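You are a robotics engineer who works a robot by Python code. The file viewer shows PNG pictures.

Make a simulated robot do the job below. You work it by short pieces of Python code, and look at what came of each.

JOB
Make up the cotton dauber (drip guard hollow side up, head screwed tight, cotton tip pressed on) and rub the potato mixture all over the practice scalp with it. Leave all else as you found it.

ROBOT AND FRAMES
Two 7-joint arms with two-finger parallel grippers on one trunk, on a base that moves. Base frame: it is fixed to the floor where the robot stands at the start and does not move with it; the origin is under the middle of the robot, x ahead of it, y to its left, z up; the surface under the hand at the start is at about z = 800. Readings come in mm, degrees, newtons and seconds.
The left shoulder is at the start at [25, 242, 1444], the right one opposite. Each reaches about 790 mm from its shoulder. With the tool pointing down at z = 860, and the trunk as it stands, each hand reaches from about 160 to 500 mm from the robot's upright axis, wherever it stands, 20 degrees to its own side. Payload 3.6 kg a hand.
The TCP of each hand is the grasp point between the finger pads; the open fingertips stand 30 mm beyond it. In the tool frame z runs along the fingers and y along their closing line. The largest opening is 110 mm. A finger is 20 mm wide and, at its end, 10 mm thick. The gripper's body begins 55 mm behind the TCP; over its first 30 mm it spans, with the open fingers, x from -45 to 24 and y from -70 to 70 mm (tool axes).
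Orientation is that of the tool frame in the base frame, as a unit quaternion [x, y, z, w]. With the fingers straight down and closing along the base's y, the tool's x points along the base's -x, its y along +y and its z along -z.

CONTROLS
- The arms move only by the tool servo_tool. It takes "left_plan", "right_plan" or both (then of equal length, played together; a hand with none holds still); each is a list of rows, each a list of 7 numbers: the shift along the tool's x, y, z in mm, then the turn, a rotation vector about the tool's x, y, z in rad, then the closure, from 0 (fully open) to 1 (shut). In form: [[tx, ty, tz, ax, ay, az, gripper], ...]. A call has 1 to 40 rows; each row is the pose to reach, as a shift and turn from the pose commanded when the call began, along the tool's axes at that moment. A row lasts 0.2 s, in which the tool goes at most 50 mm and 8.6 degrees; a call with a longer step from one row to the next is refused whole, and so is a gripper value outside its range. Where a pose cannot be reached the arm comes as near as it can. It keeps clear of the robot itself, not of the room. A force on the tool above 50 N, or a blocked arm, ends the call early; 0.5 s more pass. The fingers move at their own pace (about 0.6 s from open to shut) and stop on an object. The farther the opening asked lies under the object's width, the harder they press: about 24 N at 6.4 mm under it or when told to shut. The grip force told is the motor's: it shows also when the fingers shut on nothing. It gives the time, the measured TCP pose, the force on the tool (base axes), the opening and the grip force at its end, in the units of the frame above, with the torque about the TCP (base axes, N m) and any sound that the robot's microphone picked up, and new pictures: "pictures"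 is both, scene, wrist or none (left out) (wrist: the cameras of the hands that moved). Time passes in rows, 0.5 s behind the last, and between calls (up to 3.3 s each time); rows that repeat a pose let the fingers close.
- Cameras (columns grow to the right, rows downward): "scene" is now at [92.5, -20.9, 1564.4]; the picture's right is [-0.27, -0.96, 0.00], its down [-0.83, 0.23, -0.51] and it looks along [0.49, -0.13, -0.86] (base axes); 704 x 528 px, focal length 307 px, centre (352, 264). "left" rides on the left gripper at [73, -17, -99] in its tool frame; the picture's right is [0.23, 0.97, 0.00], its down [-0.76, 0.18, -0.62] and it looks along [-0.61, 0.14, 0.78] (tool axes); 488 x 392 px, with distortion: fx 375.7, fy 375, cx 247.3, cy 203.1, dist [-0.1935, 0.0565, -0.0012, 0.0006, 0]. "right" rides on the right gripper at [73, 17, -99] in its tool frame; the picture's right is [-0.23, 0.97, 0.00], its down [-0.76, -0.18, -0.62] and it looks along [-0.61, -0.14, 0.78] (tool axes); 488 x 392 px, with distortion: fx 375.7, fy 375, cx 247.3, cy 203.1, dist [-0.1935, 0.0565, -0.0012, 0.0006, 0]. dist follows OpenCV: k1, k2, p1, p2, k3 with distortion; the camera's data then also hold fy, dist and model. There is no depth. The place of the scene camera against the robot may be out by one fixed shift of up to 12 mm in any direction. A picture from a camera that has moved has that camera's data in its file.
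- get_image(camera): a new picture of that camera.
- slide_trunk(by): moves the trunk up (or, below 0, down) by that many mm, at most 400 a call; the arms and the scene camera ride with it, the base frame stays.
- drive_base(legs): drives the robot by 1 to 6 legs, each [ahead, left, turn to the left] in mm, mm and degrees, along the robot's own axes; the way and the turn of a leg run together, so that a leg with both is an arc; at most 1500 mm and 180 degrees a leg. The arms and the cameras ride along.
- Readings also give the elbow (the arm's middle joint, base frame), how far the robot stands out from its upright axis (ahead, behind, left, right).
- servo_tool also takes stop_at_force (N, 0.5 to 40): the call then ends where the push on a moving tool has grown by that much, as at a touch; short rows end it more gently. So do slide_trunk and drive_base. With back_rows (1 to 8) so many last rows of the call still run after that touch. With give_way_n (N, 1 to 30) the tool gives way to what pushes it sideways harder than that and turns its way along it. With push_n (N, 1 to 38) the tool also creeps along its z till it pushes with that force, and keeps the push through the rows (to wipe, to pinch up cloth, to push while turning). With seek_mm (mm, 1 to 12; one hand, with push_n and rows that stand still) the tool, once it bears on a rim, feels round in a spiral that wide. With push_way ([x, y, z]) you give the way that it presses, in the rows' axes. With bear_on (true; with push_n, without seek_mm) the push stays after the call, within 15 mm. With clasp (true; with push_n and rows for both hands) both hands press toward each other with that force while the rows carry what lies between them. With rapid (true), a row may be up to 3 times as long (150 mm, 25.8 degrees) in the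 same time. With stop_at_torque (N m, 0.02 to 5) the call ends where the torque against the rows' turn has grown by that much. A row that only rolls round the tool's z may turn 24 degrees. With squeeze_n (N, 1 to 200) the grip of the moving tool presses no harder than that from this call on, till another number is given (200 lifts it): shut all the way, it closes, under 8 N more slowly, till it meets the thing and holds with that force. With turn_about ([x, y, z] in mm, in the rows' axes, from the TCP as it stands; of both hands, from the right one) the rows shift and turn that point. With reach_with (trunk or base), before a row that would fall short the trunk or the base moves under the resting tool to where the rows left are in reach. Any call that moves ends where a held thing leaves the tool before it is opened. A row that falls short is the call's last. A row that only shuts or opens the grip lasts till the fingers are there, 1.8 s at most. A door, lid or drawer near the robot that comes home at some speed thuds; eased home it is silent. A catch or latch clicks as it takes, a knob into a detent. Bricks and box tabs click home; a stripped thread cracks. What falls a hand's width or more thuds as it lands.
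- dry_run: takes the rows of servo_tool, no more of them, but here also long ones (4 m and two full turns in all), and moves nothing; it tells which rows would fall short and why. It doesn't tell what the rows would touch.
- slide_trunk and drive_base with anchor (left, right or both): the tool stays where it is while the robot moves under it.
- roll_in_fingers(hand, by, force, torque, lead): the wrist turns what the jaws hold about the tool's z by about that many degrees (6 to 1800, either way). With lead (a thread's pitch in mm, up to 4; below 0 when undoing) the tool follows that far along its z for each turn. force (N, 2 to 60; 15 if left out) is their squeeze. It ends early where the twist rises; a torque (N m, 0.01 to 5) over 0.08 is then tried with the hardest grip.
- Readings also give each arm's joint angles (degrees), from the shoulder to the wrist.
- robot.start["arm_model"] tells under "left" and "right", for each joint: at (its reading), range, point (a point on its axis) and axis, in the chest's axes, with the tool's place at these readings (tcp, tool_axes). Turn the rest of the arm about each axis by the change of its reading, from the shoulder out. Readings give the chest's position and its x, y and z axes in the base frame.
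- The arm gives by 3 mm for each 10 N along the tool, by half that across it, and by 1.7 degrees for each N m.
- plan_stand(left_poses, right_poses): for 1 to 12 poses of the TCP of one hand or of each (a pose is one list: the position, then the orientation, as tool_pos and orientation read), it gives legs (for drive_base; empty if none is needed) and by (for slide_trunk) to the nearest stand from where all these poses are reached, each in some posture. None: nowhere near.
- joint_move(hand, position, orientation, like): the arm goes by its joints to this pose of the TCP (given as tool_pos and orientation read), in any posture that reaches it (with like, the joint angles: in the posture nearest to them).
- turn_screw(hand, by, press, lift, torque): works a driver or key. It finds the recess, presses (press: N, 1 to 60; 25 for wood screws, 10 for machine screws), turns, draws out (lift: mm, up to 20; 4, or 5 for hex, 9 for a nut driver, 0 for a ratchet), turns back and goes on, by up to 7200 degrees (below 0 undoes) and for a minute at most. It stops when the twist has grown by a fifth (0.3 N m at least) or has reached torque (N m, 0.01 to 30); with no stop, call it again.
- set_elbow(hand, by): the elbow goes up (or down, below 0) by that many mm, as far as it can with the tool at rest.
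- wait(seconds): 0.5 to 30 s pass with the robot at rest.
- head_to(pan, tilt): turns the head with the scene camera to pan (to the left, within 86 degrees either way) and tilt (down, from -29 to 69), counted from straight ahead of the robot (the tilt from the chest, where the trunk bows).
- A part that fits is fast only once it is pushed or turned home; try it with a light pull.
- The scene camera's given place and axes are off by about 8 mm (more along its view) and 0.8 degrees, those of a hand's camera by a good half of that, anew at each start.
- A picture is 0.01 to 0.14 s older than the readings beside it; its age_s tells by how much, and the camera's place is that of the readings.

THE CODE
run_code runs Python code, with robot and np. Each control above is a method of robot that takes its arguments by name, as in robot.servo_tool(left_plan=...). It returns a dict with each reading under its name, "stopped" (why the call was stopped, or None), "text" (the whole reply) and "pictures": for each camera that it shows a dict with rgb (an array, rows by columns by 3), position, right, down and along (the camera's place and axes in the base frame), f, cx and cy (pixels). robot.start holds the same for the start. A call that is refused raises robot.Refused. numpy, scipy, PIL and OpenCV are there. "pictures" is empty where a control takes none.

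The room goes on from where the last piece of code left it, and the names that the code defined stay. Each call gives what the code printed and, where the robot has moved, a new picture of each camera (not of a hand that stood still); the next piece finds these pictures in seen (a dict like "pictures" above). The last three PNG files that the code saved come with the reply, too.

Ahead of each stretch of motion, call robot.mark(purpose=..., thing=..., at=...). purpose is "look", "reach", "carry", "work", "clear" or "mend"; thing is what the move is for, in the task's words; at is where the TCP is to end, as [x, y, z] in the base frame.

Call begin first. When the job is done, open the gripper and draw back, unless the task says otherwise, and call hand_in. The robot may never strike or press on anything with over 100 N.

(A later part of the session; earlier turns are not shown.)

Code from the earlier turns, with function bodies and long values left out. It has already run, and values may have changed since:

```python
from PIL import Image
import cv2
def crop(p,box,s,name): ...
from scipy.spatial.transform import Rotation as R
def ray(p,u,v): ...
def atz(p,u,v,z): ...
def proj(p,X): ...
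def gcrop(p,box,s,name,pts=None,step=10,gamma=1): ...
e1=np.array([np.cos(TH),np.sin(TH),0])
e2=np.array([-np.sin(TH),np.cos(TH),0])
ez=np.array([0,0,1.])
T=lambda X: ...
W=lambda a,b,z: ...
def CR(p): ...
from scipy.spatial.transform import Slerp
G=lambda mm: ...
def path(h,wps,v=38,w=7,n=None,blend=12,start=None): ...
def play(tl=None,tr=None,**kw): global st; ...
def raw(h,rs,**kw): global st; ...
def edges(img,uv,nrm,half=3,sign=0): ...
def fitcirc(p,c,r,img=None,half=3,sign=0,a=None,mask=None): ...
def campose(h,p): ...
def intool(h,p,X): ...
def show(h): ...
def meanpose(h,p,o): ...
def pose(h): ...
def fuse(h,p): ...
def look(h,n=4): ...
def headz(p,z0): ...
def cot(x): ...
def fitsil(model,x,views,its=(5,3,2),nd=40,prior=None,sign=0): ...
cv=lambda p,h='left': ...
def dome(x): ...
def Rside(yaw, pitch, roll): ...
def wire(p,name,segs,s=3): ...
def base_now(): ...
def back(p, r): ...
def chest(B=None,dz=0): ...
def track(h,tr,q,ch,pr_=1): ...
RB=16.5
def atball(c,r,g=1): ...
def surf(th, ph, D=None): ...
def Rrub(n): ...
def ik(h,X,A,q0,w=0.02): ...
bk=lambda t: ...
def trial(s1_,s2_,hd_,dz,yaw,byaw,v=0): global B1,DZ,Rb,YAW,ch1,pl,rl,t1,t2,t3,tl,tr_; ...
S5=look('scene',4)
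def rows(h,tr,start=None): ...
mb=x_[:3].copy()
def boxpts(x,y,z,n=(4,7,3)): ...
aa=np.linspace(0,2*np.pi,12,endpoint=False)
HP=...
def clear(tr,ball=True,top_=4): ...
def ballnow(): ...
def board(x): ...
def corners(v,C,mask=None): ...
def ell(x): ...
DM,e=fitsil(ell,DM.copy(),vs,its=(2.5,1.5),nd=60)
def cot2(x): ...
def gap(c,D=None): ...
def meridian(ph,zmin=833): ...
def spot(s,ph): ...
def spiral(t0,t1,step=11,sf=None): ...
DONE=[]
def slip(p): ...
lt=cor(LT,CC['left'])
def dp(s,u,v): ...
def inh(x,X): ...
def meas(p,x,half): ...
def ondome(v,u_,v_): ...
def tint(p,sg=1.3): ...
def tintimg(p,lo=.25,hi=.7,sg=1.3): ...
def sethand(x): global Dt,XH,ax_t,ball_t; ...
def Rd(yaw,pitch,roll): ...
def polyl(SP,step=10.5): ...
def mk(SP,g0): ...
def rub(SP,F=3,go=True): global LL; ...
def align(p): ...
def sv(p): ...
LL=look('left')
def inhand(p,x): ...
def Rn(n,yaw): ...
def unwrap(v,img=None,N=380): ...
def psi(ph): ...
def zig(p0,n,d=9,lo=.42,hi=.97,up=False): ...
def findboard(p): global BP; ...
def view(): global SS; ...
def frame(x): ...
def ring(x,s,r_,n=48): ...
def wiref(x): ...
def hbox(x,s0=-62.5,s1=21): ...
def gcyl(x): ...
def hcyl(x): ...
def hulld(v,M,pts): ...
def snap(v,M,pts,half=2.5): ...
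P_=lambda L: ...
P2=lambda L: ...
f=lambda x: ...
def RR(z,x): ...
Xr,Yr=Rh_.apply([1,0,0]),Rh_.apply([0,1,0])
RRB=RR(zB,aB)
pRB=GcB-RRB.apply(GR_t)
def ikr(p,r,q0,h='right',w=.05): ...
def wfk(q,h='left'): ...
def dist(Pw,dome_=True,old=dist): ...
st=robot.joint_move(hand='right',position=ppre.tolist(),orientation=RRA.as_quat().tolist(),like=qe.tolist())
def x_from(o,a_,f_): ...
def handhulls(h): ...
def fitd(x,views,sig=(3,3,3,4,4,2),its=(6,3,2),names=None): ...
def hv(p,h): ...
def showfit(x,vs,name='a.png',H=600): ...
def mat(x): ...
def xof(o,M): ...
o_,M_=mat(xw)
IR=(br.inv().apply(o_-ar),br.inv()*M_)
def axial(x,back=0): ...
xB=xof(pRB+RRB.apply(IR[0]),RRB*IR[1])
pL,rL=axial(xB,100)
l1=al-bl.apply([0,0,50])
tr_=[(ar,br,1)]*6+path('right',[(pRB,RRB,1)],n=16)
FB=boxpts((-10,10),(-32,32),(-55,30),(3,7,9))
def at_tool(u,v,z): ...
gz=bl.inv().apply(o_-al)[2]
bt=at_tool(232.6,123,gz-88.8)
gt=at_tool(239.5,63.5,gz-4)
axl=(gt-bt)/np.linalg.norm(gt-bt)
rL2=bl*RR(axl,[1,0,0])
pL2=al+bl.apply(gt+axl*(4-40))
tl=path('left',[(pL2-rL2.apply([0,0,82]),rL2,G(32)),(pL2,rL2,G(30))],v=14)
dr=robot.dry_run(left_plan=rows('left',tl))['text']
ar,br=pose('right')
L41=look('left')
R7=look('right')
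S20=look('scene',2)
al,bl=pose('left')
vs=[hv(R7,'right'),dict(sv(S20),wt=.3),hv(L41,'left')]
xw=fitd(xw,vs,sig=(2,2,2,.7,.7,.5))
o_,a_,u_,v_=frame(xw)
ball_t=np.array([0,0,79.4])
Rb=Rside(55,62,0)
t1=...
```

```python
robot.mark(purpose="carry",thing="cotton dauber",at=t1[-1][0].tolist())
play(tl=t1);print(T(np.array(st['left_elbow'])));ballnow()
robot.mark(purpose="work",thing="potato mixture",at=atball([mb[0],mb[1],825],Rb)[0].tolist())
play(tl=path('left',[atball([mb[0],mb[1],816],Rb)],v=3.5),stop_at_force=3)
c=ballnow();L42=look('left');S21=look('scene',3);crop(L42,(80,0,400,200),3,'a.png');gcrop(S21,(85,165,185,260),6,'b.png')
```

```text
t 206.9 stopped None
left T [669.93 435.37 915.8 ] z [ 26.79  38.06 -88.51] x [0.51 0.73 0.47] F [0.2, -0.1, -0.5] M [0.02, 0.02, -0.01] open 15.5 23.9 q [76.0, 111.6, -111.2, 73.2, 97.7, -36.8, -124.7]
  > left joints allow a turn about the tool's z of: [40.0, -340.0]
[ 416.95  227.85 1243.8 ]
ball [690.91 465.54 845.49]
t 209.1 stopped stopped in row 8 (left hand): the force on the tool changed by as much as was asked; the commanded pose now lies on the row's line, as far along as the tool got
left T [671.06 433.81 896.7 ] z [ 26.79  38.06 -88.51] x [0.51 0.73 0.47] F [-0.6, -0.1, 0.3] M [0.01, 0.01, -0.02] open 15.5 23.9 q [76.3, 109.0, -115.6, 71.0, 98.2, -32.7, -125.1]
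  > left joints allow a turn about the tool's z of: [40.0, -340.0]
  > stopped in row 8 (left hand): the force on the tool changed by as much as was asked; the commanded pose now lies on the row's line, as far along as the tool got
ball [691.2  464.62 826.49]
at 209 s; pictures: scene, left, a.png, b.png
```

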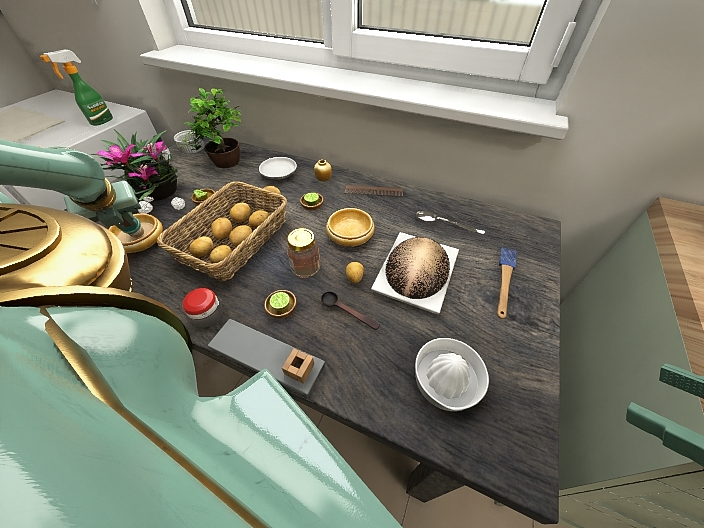

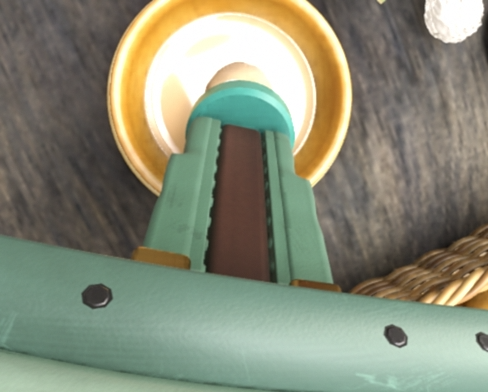

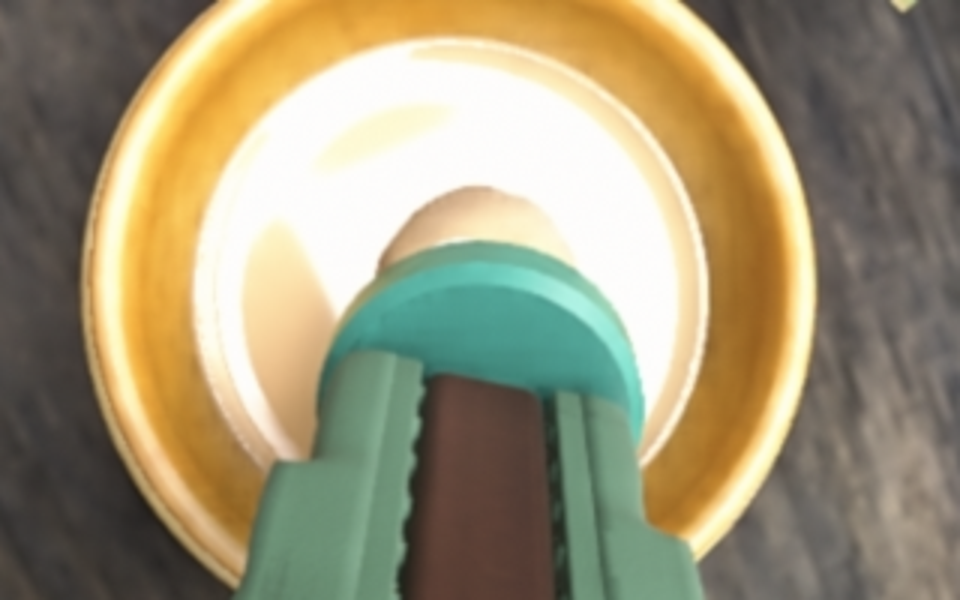

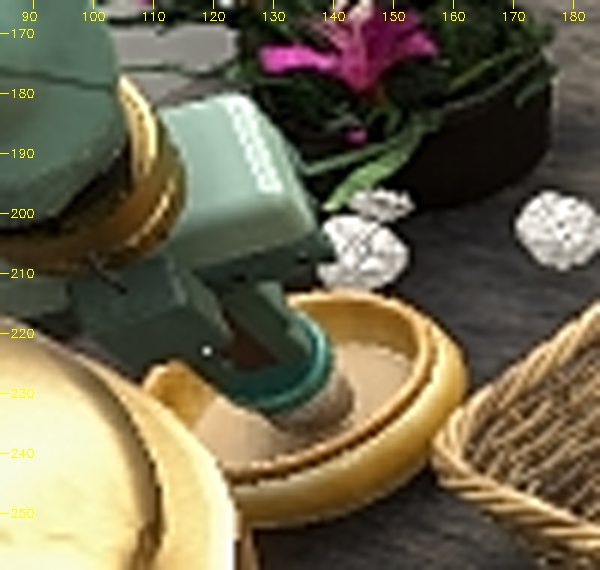

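```python
a,b=pose('left')
play(tl=[(a+[0,0,z],b,1) for z in (0,0,0,0,0,0,0,0,3,9,17,27,38,48,56,60)])
L43=look('left')
def Rp(ph):
    ph=np.radians(ph);out=np.cos(ph)*e1+np.sin(ph)*e2
    return R.from_rotvec(np.cross(ez,out)*np.radians(13))*Rside(-6,63,0)
def mk(SP,g0):
    PN=[spot(s,np.radians(ph)) for s,ph in SP];return PN,[Rp(ph) for s,ph in SP],[p+(RB+g0)*n for p,n in PN]
def polyl(SP,step=8):
    out=[]
    for A,B in zip(SP[:-1],SP[1:]):
        u=np.linspace(0,1,25);sp=np.array(A)+u[:,None]*(np.array(B)-A);Cc=np.array(mk(sp,0)[2]);L=np.r_[0,np.cumsum(np.linalg.norm(np.diff(Cc,axis=0),axis=1)/step)]
        k=max(1,int(np.ceil(L[-1]-.3)));out+=[tuple(np.array(A)+t*(np.array(B)-A)) for t in np.interp(np.arange(1,k+1)/k*L[-1],L,u)]
    return out
PN,Rs,Cs=mk([(s,ph) for ph in range(-40,321,30) for s in (.42,.95)],-1);t3=[atball(c_,r) for c_,r in zip(Cs,Rs)];clear(t3,False,5)
p_,n_=spot(.42,np.radians(-40))
t2=path('left',[atball(W(710,440,935),Rb),atball(W(800,280,955),Rside(38,60,0)),atball(W(880,10,955),Rside(12,64,0)),atball(p_+n_*(RB+45)+W(0,30,0),Rp(-40)),atball(p_+n_*(RB+10),Rp(-40))],blend=22,v=40)
clear(t2);dr=robot.dry_run(left_plan=rows('left',t2+t3[1::2]))['text'];print(len(t2),dr)
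if dr.startswith('every'):
    robot.mark(purpose="carry",thing="cotton dauber",at=t2[-1][0].tolist())
    play(tl=t2);c=ballnow();print(gap(c)[0],T(np.array(st['left_elbow'])));L44=look('left');view()
```

```text
t 213.2 stopped None
left T [668.69 433.38 957.7 ] z [ 26.79  38.06 -88.51] x [0.51 0.73 0.47] F [-0.5, -0.5, -0.2] M [0.0, -0.01, 0.0] open 15.5 24.3 q [73.1, 115.8, -102.3, 77.0, 99.1, -43.9, -124.2]
  > left joints allow a turn about the tool's z of: [50.0, -340.0]
[(('head', 'dome'), (14.0, 3)), (('guard', 'potato'), (19.4, 11)), (('guard', 'dome'), (19.5, 3)), (('head', 'potato'), (20.4, 11)), (('body', 'juicer'), (26.0, 17))]
[(('ball', 'dome'), (9.6, 20)), (('head', 'dome'), (38.2, 20)), (('ball', 'bowl'), (42.7, 0)), (('guard', 'dome'), (50.1, 20))]
21 every row is in reach
t 218.0 stopped None
left T [ 897.25 -250.16  957.  ] z [ 29.01   9.19 -95.26] x [ 0.95 -0.15  0.28] F [-0.5, -0.7, 0.3] M [0.0, 0.01, 0.0] open 15.5 24.0 q [75.7, 35.9, -72.1, 83.3, 90.5, -109.9, -88.6]
  > left joints allow a turn about the tool's z of: [80.0, -260.0]
ball [ 919.29 -242.59  881.45]
8.788225957769143 [ 689.93  -20.98 1133.6 ]
board [ 880.25 -216.65    0.35] [40 39 18 37]
at 218 s; pictures: scene, left, a.png
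```

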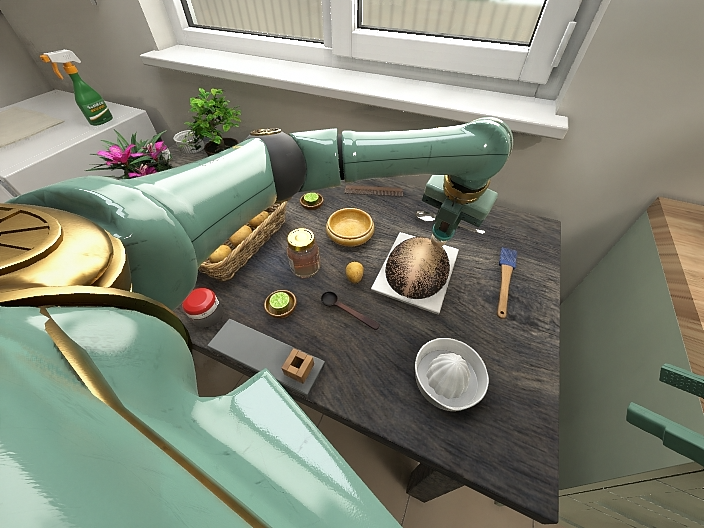

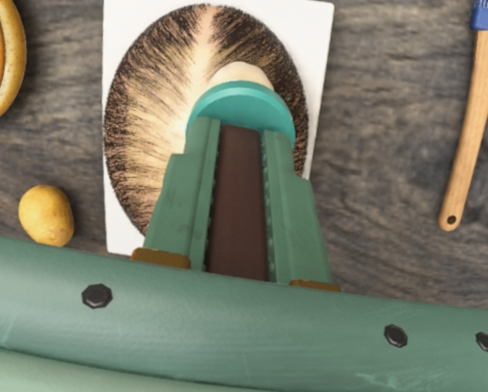

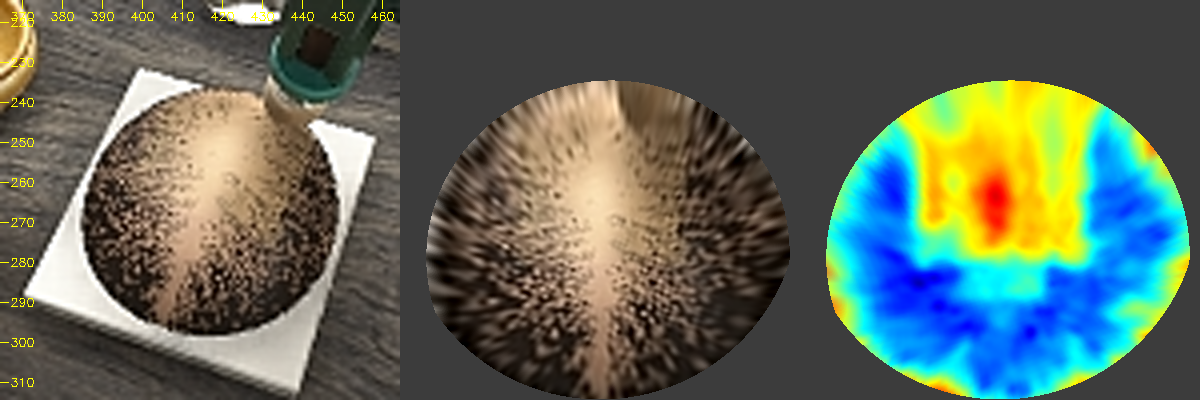

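```python
robot.mark(purpose="work",thing="practice scalp",at=atball(spot(.42,.3)[0]+RB*ez,Rp(20))[0].tolist())
play(tl=path('left',[atball(p_+n_*(RB-8),Rp(-40))],v=2.5),stop_at_force=2);c=ballnow();print('touch gap',gap(c)[0])
def slip(p):
    g=lambda a:np.abs(cv2.Sobel(cv2.GaussianBlur(a['rgb'][70:140,230:250].astype(np.float32)@np.float32([-1,1,0]),(0,0),1),cv2.CV_32F,0,1).mean(1))
    A,B=g(p),g(L44);return int(np.argmax(A[:25])-np.argmax(B[:25])),int(np.argmax(A[40:])-np.argmax(B[40:]))
def rub(SP,F=3,stop=10):
    global LL
    a,b=pose('left');c=a+b.apply(ball_t);g0=float(np.clip(gap(c)[0],-3,1))
    PN,Rs,Cs=mk(SP,g0);tr=[atball(c_,r) for c_,r in zip(Cs,Rs)]
    nm=np.mean([n for p,n in PN],0);nm/=np.linalg.norm(nm)
    dr=robot.dry_run(left_plan=rows('left',tr))['text']
    print(len(tr),'rows; first step',np.linalg.norm(Cs[0]-c).round(1),'g0',round(g0,1),'angle',np.degrees(np.arccos(min(n@nm for p,n in PN))).round(),dr);clear(tr,False,2)
    if not dr.startswith('every'):return
    play(tl=tr,push_n=F,push_way=[float(x) for x in b.inv().apply(-nm)],**({'stop_at_force':stop} if stop else {}))
    LL=look('left',3);view();c=ballnow();g,n,tp=gap(c);Fv=np.array(st['left_contact_force']);DONE.append(PN)
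    print('gap',round(g,2),np.degrees(tp).round(),'Fn',round(Fv@n,1),'Ft',np.linalg.norm(Fv-n*(Fv@n)).round(1),'slip',slip(LL))
SP=polyl(zig(-40,6,10,.42,.93),9.8);print(len(SP));rub(SP[:40])
```

```text
t 220.0 stopped stopped in row 7 (left hand): the force on the tool changed by as much as was asked; the commanded pose now lies on the row's line, as far along as the tool got
left T [ 893.22 -248.1   947.3 ] z [ 29.01   9.19 -95.26] x [ 0.95 -0.15  0.28] F [-0.7, 0.5, -0.5] M [0.01, 0.02, 0.02] open 15.5 24.0 q [74.5, 36.2, -72.3, 83.8, 89.3, -108.7, -88.7]
  > left joints allow a turn about the tool's z of: [80.0, -260.0]
  > stopped in row 7 (left hand): the force on the tool changed by as much as was asked; the commanded pose now lies on the row's line, as far along as the tool got
ball [ 915.91 -240.83  871.31]
touch gap -1.9112857173761686
40
40 rows; first step 8.8 g0 -1.9 angle 31.0 every row is in reach
[(('head', 'dome'), (14.2, 18)), (('guard', 'dome'), (20.3, 18))]
t 235.0 stopped None
left T [ 889.81 -195.77  928.3 ] z [ 26.28 -11.71 -95.77] x [ 0.96 -0.06  0.27] F [4.4, -1.0, 1.2] M [-0.08, -0.32, 0.05] open 15.5 24.0 q [65.0, 48.6, -63.6, 90.1, 88.1, -92.4, -99.9]
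  > left joints allow a turn about the tool's z of: [70.0, -270.0]
board [ 880.28 -210.92   -0.82] [0 8 0 9]
ball [ 911.17 -204.82  852.08]
gap -23.97 [22. 14.] Fn 2.0 Ft 4.2 slip (-5, -4)
at 235 s; pictures: scene, left, a.png
```

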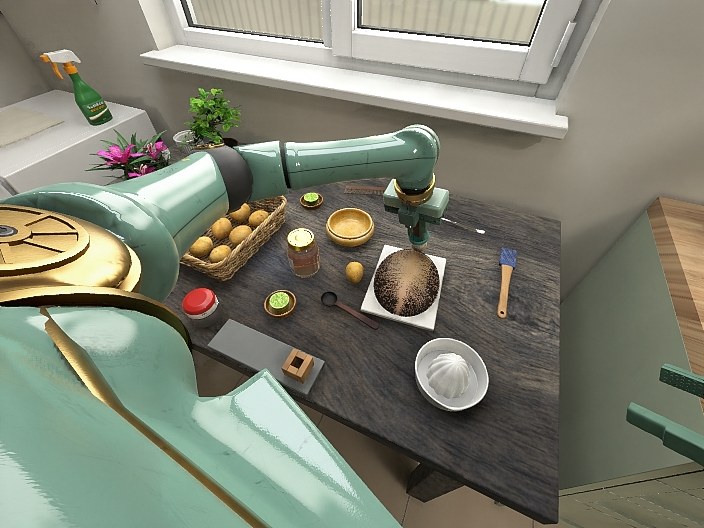

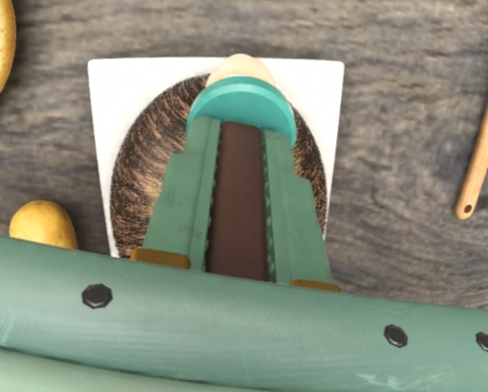

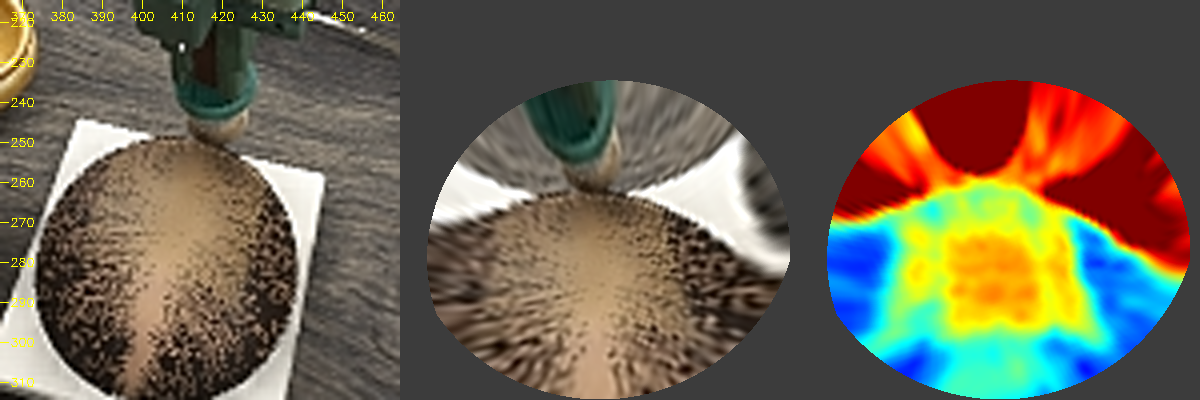

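```python
v=sv(SS);print([T(atz(v,*u,813.8)) for u in((360,311),(434,329),(446,258),(384,244))])
cs=np.array([T(atz(v,*u,813.8))[:2] for u in((360,311),(434,329),(446,258),(384,244))]);d=cs[2]+cs[3]-cs[0]-cs[1]
BP=np.r_[cs.mean(0),np.degrees(np.arctan2(d[1],d[0]))];findboard(SS);findboard(SS)
ims=[]
for p in (S5,SS):gcrop(p,(310,215,470,340),5,'a.png',step=20);ims.append(np.array(Image.open('a.png')))
Image.fromarray(np.hstack(ims)).save('a.png')
ims=[]
for p in (L44,LL):gcrop(p,(170,40,310,290),3,'b.png',step=20);ims.append(np.array(Image.open('b.png')))
Image.fromarray(np.hstack(ims)).save('b.png')
print(at_tool(240,62,78),at_tool(240,54,78),at_tool(240,80.5,44),at_tool(240,75.5,44))
```

```text
[array([ 717.4 , -144.24,  813.8 ]), array([ 739.91, -294.15,  813.8 ]), array([ 938.94, -271.67,  813.8 ]), array([ 921.8 , -120.25,  813.8 ])]
board [ 829.39 -206.56    6.06] [39 39 23 36]
board [ 829.42 -206.58    6.04] [40 39 23 35]
[18.07 -3.57 78.  ] [21.84 -4.42 78.  ] [21.36 -3.79 44.  ] [23.35 -4.24 44.  ]
at 235 s; pictures: a.png, b.png
```

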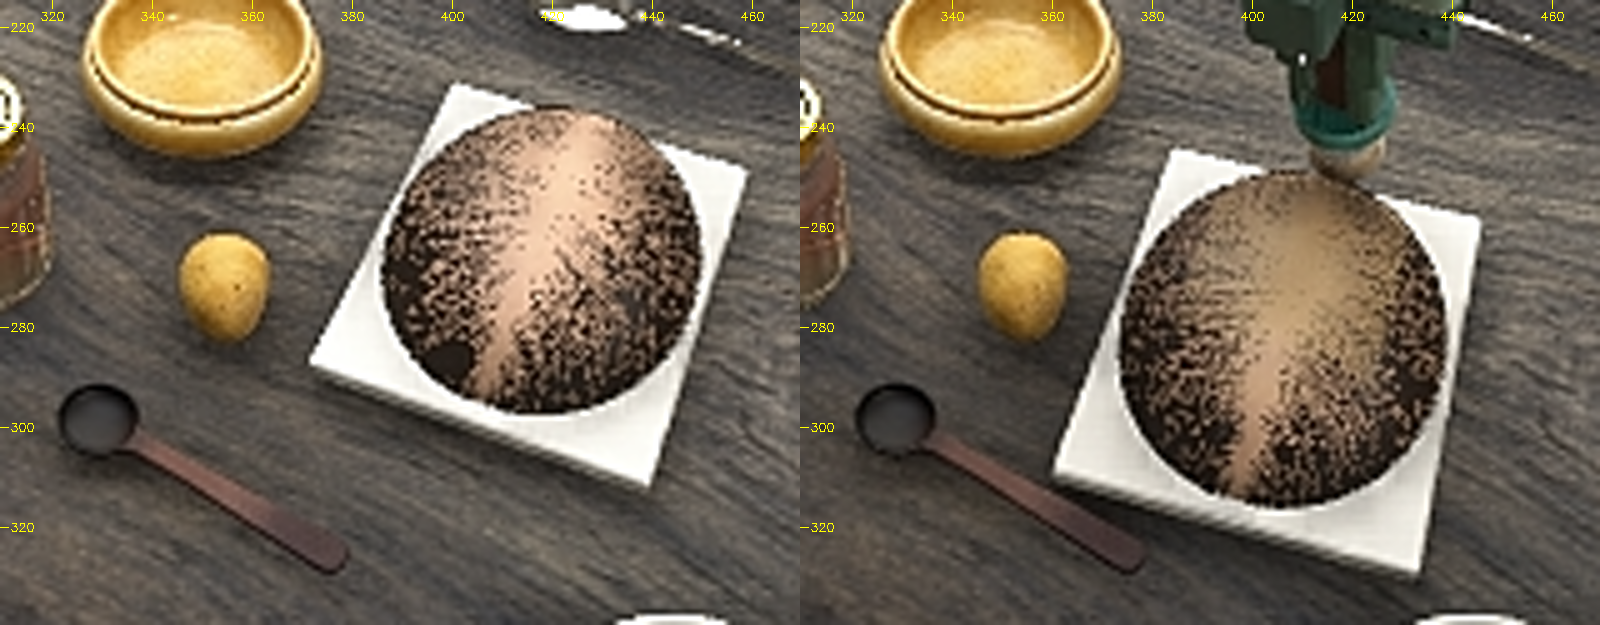

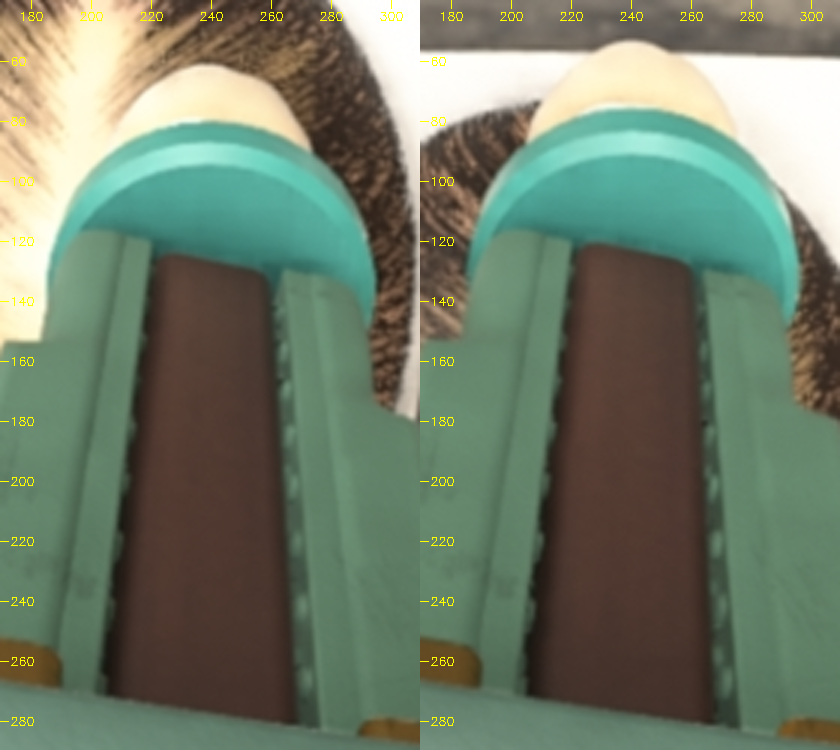

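```python
def surf(th,ph,D=None):
    D=DM if D is None else D;c_,s_=np.cos(np.radians(BP[2])),np.sin(np.radians(BP[2]));Q=np.array([[c_,-s_,0],[s_,c_,0],[0,0,1]])
    u=np.array([np.sin(th)*np.cos(ph),np.sin(th)*np.sin(ph),np.cos(th)]);n=u/D[3:];n/=np.linalg.norm(n)
    return W(*(D[:3]+Q@(D[3:]*u))),W(*(Q@n))
def unwrap(v,img=None,N=380):
    g=np.linspace(1,-1,N)*95;Y,X=np.meshgrid(g/DM[4],g/DM[3]);r_=np.hypot(X,Y)
    u=np.stack([X,Y,np.sqrt(np.maximum(0,1-r_**2))],-1);M=R.from_euler('z',BP[2]-8,degrees=True).as_matrix().T;Pw=W(*DM[:3])+(DM[3:]*u)@M;n=(u/DM[3:])@M;n/=np.linalg.norm(n,axis=-1,keepdims=True)
    d=v['position']-Pw;vis=((d*n).sum(-1)/np.linalg.norm(d,axis=-1)>.15)&(r_<=1)
    uv=proj(v,Pw.reshape(-1,3)).reshape(N,N,2).astype(np.float32);o=cv2.remap(v['rgb'] if img is None else img,uv[...,0],uv[...,1],cv2.INTER_CUBIC);o[~vis]=60;return o
def view():
    global SS
    SS=look('scene',3);findboard(SS);findboard(SS);v=sv(SS);q=cv(LL)
    Image.fromarray(np.hstack([unwrap(v,N=380),unwrap(v,tintimg(SS,.35,.65,1)['rgb'],380),unwrap(q,N=380),unwrap(q,tintimg(LL,.35,.65,1.5)['rgb'],380)])).save('a.png')
def tiltnow(p):
    global ball_t
    def row(a):
        g=np.abs(cv2.Sobel(cv2.GaussianBlur(a['rgb'][62:96,232:248].astype(np.float32)@np.float32([-1,1,0]),(0,0),1),cv2.CV_32F,0,1).mean(1));i=int(np.clip(np.argmax(g),2,len(g)-3));return (g[i-2:i+3]@np.arange(i-2,i+3))/g[i-2:i+3].sum()
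    ball_t=np.array([-(row(p)-row(L44))*.76,0,79.4]);print('ball in tool',ball_t)
tiltnow(LL);c=ballnow();g,n,_=gap(c);print(g,n)
p_,n_=spot(.92,np.radians(153));d=W(55,-10.7,0);c1=p_+n_*(RB-1.5);rr=Rp(153);u_=d/np.linalg.norm(d)
robot.mark(purpose="mend",thing="practice scalp",at=atball(c1+d,rr)[0].tolist())
tm=path('left',[atball(c+12*n+8*ez,Rp(20)),atball(surf(0,0)[0]+W(45,12,34),Rp(60)),atball(surf(0,0)[0]+W(-50,25,34),Rp(125)),atball(c1-u_*10+22*ez,rr),atball(c1-u_*9,rr)],v=26,blend=5)
clear(tm,top_=5);play(tl=tm);ballnow()
play(tl=path('left',[atball(c1+d+u_*3,rr)],v=5),stop_at_force=11)
LL=look('left',3);tiltnow(LL);c=ballnow();BP=BP+np.r_[(T(c)-T(c1))[:2],-2.5];view()
```

```text
ball in tool [ 3.31  0.   79.4 ]
ball [ 914.35 -205.04  852.98]
-2.1395400764021506 [ 0.61 -0.1   0.78]
[(('ball', 'dome'), (3.3, 12)), (('head', 'dome'), (25.0, 0)), (('ball', 'table'), (27.1, 12)), (('ball', 'board'), (32.8, 0)), (('guard', 'dome'), (33.2, 0))]
t 237.5 stopped None
left T [ 708.19 -165.95  942.5 ] z [ 58.27 -17.55 -79.35] x [ 0.81 -0.01  0.59] F [-0.2, 0.2, 0.2] M [0.01, -0.03, -0.01] open 15.5 23.8 q [43.3, 70.6, -66.5, 143.9, 49.2, -92.7, -60.6]
  > left hand out of reach, approached as far as the arm can: row 11 (row 11: joint 4 at its end (1 is at the shoulder); short by 25.0 mm and 2.0 degrees)
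  > left joints allow a turn about the tool's z of: [120.0, -300.0]
ball [ 756.81 -179.5   881.49]
t 239.8 stopped stopped in row 9 (left hand): the force on the tool changed by as much as was asked; the commanded pose now lies on the row's line, as far along as the tool got
left T [ 725.61 -172.8   925.1 ] z [ 60.84 -15.07 -77.92] x [ 0.79 -0.02  0.62] F [-2.0, 1.5, 2.1] M [0.04, -0.03, 0.05] open 15.5 24.7 q [42.9, 66.8, -67.4, 138.8, 45.8, -92.9, -62.4]
  > left joints allow a turn about the tool's z of: [120.0, -300.0]
  > stopped in row 9 (left hand): the force on the tool changed by as much as was asked; the commanded pose now lies on the row's line, as far along as the tool got
ball in tool [ 3.29  0.   79.4 ]
ball [ 776.37 -183.8   865.73]
board [ 864.02 -203.44    5.61] [ 0 29  0 14]
board [ 863.98 -202.96    6.03] [ 0 34  0 14]
at 240 s; pictures: scene, left, a.png
```

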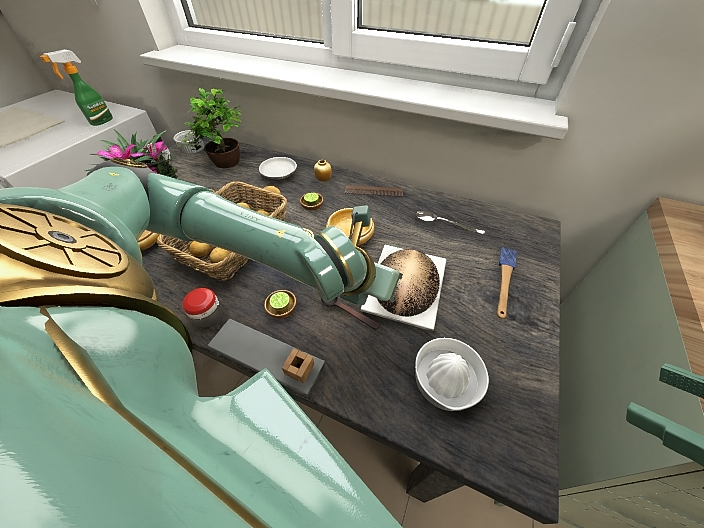

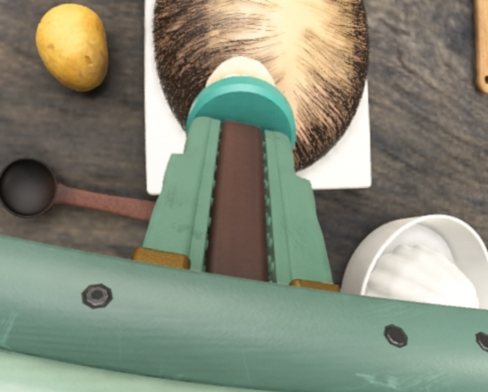

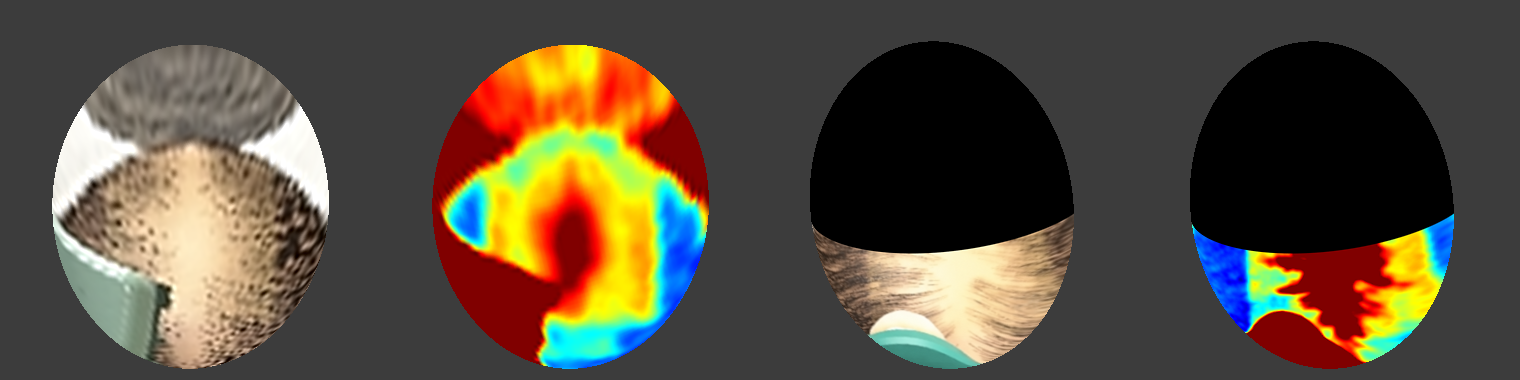

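```python
BP=np.array([829.4,-206.6,6.0]);findboard(SS)
def Rp(ph):
    ph=np.radians(ph);out=4*np.cos(ph)*e1+13*np.sin(ph)*e2
    return R.from_rotvec(np.cross(ez,out)*np.radians(1))*Rside(-6,72,0)
def go(tr,then=[],**kw):
    dr=robot.dry_run(left_plan=rows('left',(tr+then)[-40:]))['text']
    assert dr.startswith('every'),dr
    play(tl=tr,**kw);assert 'out of reach' not in st['text'] and 'left the tool' not in st['text']
c=ballnow();g,n,_=gap(c);print(g)
p_,n_=spot(.92,np.radians(153));d=W(884.5-BP[0],-217.3-BP[1],0);c1=p_+n_*(RB-1.5);rr=Rp(153);u_=d/np.linalg.norm(d)
tm=path('left',[atball(c+9*n,Slerp([0,1],R.concatenate([pose('left')[1],rr]))(.4)),atball(c1-u_*8+22*ez,rr),atball(c1-u_*9,rr)],v=18,w=5,blend=4)
clear(tm);go(tm,[atball(c1+d,rr)]);ballnow()
go(path('left',[atball(c1,rr),atball(c1+d+u_*3,rr)],v=5,blend=0),stop_at_force=11)
LL=look('left',3);tiltnow(LL);c=ballnow();BP=BP+np.r_[(T(c)-T(c1))[:2],-2.5];view()
```

```text
board [ 829.65 -206.61    6.05] [38 40 24 14]
ball [ 776.37 -183.8   865.73]
-2.54984348353938
[(('ball', 'dome'), (-0.7, 0)), (('ball', 'table'), (27.1, 5)), (('head', 'dome'), (30.0, 0)), (('ball', 'board'), (40.2, 0))]
t 241.3 stopped None
left T [ 701.52 -168.81  915.4 ] z [ 36.23 -12.82 -92.32] x [ 0.93 -0.06  0.37] F [0.2, -0.6, -0.3] M [0.0, 0.0, -0.03] open 15.5 24.1 q [47.2, 67.1, -66.3, 136.7, 68.4, -94.2, -68.2]
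  > left joints allow a turn about the tool's z of: [100.0, -280.0]
ball [ 733.47 -179.09  843.14]
t 243.0 stopped stopped in row 6 (left hand): the force on the tool changed by as much as was asked; the commanded pose now lies on the row's line, as far along as the tool got
left T [ 717.94 -169.94  914.2 ] z [ 35.45 -12.88 -92.61] x [ 0.93 -0.07  0.36] F [0.0, 0.5, 0.0] M [0.02, 0.01, 0.02] open 15.5 24.1 q [48.4, 66.4, -65.5, 133.5, 70.4, -93.1, -71.2]
  > left joints allow a turn about the tool's z of: [100.0, -250.0]
  > stopped in row 6 (left hand): the force on the tool changed by as much as was asked; the commanded pose now lies on the row's line, as far along as the tool got
ball in tool [ 3.27  0.   79.4 ]
ball [ 749.49 -179.7   842.09]
board [ 838.75 -208.7     6.28] [30 40 22  8]
board [ 838.74 -208.76    6.32] [32 40 22  7]
at 243 s; pictures: scene, left, a.png
```

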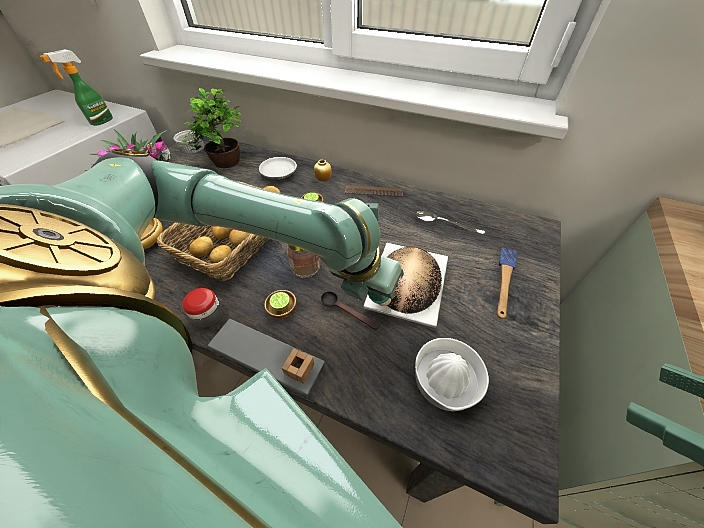

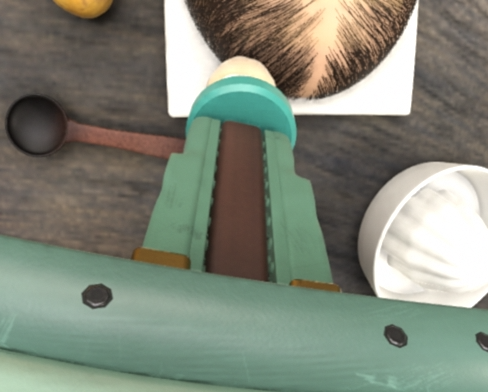

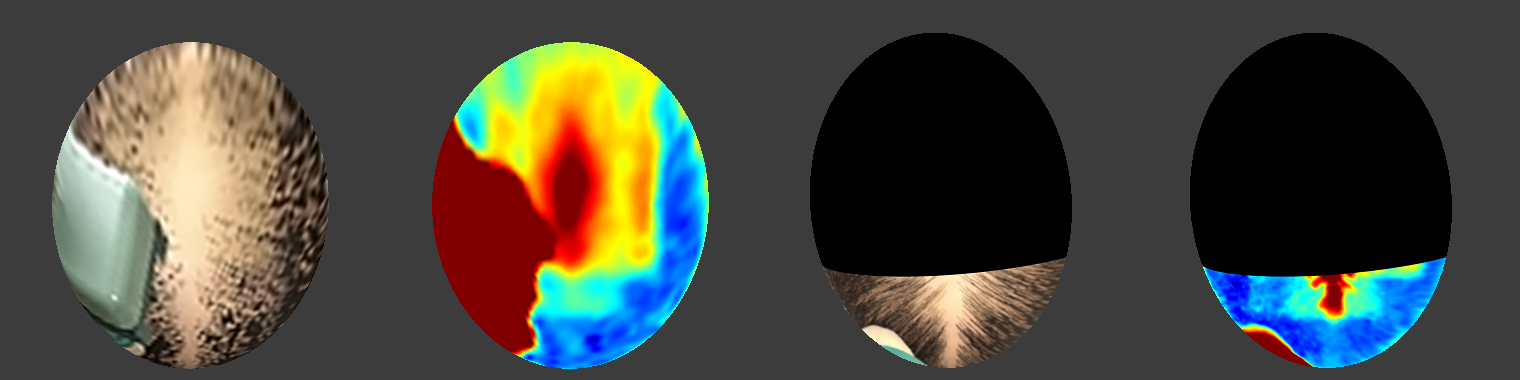

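```python
p_,n_=spot(.97,np.radians(150));d=W(884.5-BP[0],-217.3-BP[1]+3,0);c1=p_+n_*(RB-1.5);u_=d/np.linalg.norm(d);print(T(c1),T(d))
go(path('left',[atball(c1-2*u_,rr),atball(c1+d+u_*2,rr)],v=3.2,blend=0),stop_at_force=18)
LL=look('left',3);tiltnow(LL);c=ballnow();BP=BP+np.r_[(T(c)-T(c1))[:2],-2.5];view();print(gap(c))
```

```text
[ 749.39 -176.64  837.78] [45.76 -5.54  0.  ]
t 247.5 stopped None
left T [ 763.78 -171.37  911.2 ] z [ 36.58 -12.93 -92.17] x [ 0.92 -0.07  0.38] F [-4.2, 1.3, 3.1] M [-0.03, 0.17, -0.09] open 15.5 24.3 q [50.7, 63.6, -64.1, 124.5, 72.0, -89.9, -79.1]
  > left joints allow a turn about the tool's z of: [90.0, -300.0]
ball in tool [ 2.62  0.   79.4 ]
ball [ 795.41 -182.14  839.48]
board [ 876.74 -218.39    4.55] [33 38 20  4]
board [ 876.67 -218.45    4.55] [33 40 19  6]
(np.float64(-4.998213577280767), array([-0.61,  0.57,  0.55]), array([1.23, 2.56]))
at 248 s; pictures: scene, left, a.png
```

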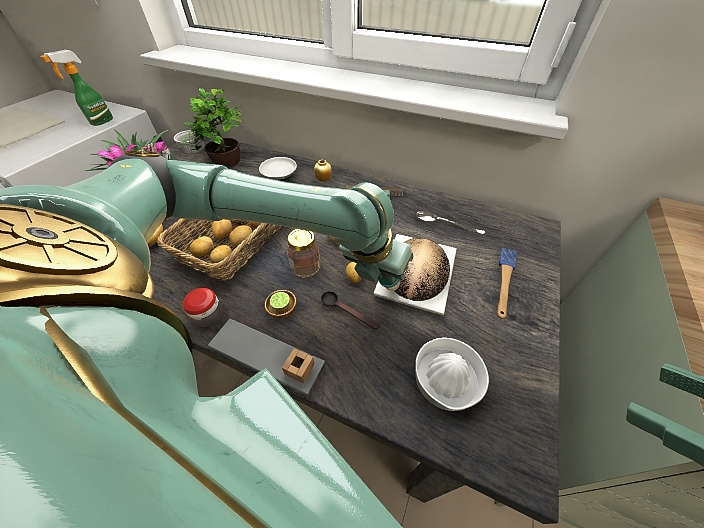

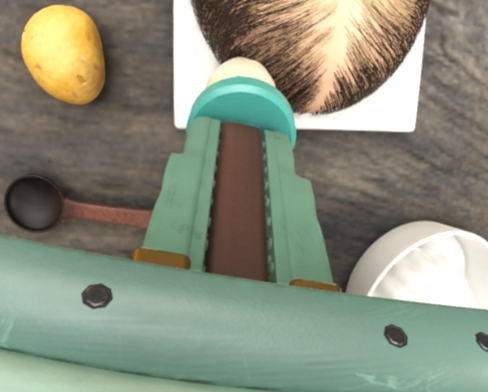

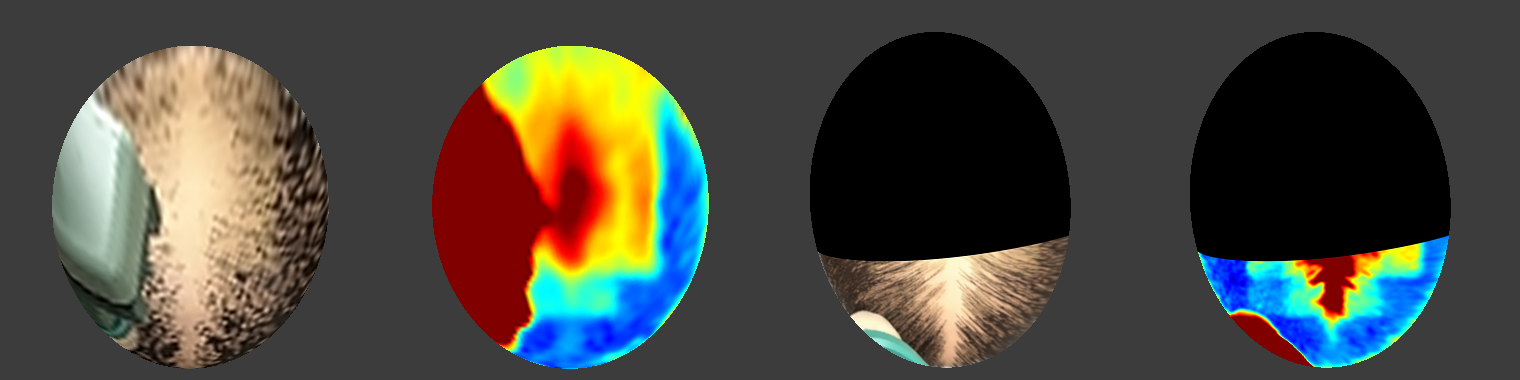

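```python
import inspect
LL=look('left',3);view()
Image.fromarray(SS['rgb'].astype(np.uint8)).resize((1408,1056),Image.LANCZOS).save('b.png')
Image.fromarray(LL['rgb'].astype(np.uint8)).resize((976,784),Image.LANCZOS).save('c.png')
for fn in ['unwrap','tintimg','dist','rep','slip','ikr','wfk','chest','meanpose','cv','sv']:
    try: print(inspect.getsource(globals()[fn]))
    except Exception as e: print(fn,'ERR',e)
print(st['text'])
```

```text
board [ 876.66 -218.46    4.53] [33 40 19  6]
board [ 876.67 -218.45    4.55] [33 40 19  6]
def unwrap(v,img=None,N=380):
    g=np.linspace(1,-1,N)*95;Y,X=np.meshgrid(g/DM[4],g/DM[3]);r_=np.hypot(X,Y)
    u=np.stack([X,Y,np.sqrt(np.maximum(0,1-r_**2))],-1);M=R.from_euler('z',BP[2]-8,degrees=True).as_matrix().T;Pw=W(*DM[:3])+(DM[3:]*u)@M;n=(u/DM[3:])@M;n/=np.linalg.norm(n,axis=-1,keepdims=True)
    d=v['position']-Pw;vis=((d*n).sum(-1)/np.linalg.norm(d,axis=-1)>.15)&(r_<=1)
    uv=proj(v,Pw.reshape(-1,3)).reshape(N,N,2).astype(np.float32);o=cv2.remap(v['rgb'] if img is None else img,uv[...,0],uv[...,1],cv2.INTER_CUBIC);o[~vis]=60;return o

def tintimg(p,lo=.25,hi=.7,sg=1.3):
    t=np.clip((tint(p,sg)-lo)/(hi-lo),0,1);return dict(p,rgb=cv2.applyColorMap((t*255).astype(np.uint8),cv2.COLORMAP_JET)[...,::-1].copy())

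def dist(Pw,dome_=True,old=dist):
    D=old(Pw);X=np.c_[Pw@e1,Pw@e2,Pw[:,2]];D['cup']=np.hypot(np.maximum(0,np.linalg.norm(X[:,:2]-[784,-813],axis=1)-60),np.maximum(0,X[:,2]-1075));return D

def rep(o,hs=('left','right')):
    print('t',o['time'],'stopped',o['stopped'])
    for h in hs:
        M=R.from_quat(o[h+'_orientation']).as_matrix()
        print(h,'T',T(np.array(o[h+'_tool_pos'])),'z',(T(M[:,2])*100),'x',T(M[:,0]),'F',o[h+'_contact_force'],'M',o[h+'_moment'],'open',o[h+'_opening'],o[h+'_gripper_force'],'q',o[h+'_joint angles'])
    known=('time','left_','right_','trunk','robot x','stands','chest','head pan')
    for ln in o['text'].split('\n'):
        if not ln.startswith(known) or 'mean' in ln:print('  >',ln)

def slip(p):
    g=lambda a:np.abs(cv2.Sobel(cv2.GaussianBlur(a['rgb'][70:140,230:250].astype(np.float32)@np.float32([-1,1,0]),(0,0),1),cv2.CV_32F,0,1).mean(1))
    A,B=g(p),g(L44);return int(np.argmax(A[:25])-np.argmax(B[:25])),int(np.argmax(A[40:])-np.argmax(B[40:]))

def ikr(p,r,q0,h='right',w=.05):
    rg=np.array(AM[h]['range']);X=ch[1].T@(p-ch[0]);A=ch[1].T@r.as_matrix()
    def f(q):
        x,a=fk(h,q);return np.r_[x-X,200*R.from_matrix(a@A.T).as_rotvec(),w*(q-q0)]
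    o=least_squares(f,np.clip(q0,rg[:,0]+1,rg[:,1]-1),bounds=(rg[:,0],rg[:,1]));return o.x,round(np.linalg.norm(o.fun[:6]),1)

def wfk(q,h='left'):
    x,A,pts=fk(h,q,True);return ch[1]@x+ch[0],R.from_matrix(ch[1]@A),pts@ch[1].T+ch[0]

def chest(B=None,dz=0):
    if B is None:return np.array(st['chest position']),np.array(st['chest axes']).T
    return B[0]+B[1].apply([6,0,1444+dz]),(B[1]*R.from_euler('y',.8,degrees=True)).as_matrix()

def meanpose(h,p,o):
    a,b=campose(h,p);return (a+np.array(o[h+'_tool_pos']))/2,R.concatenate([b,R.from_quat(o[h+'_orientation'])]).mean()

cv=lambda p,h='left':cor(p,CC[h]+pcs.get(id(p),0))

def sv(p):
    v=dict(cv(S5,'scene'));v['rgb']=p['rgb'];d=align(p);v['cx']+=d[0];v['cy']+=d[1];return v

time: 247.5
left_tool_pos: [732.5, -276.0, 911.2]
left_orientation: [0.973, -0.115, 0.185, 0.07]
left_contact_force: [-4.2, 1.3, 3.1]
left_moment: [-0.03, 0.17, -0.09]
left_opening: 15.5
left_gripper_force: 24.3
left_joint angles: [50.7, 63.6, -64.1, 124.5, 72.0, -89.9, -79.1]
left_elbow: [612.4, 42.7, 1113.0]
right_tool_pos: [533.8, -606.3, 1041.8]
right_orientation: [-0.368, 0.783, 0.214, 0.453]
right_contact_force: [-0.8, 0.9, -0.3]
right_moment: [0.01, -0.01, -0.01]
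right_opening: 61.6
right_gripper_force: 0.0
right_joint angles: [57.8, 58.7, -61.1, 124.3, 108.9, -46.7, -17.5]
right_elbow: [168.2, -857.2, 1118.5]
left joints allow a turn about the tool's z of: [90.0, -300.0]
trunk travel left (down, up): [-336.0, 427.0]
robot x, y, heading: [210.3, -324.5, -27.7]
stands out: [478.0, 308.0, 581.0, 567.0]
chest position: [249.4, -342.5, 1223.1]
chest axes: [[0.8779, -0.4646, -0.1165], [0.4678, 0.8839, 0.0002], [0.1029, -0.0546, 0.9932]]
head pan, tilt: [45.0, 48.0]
at 248 s; pictures: a.png, b.png, c.png
```

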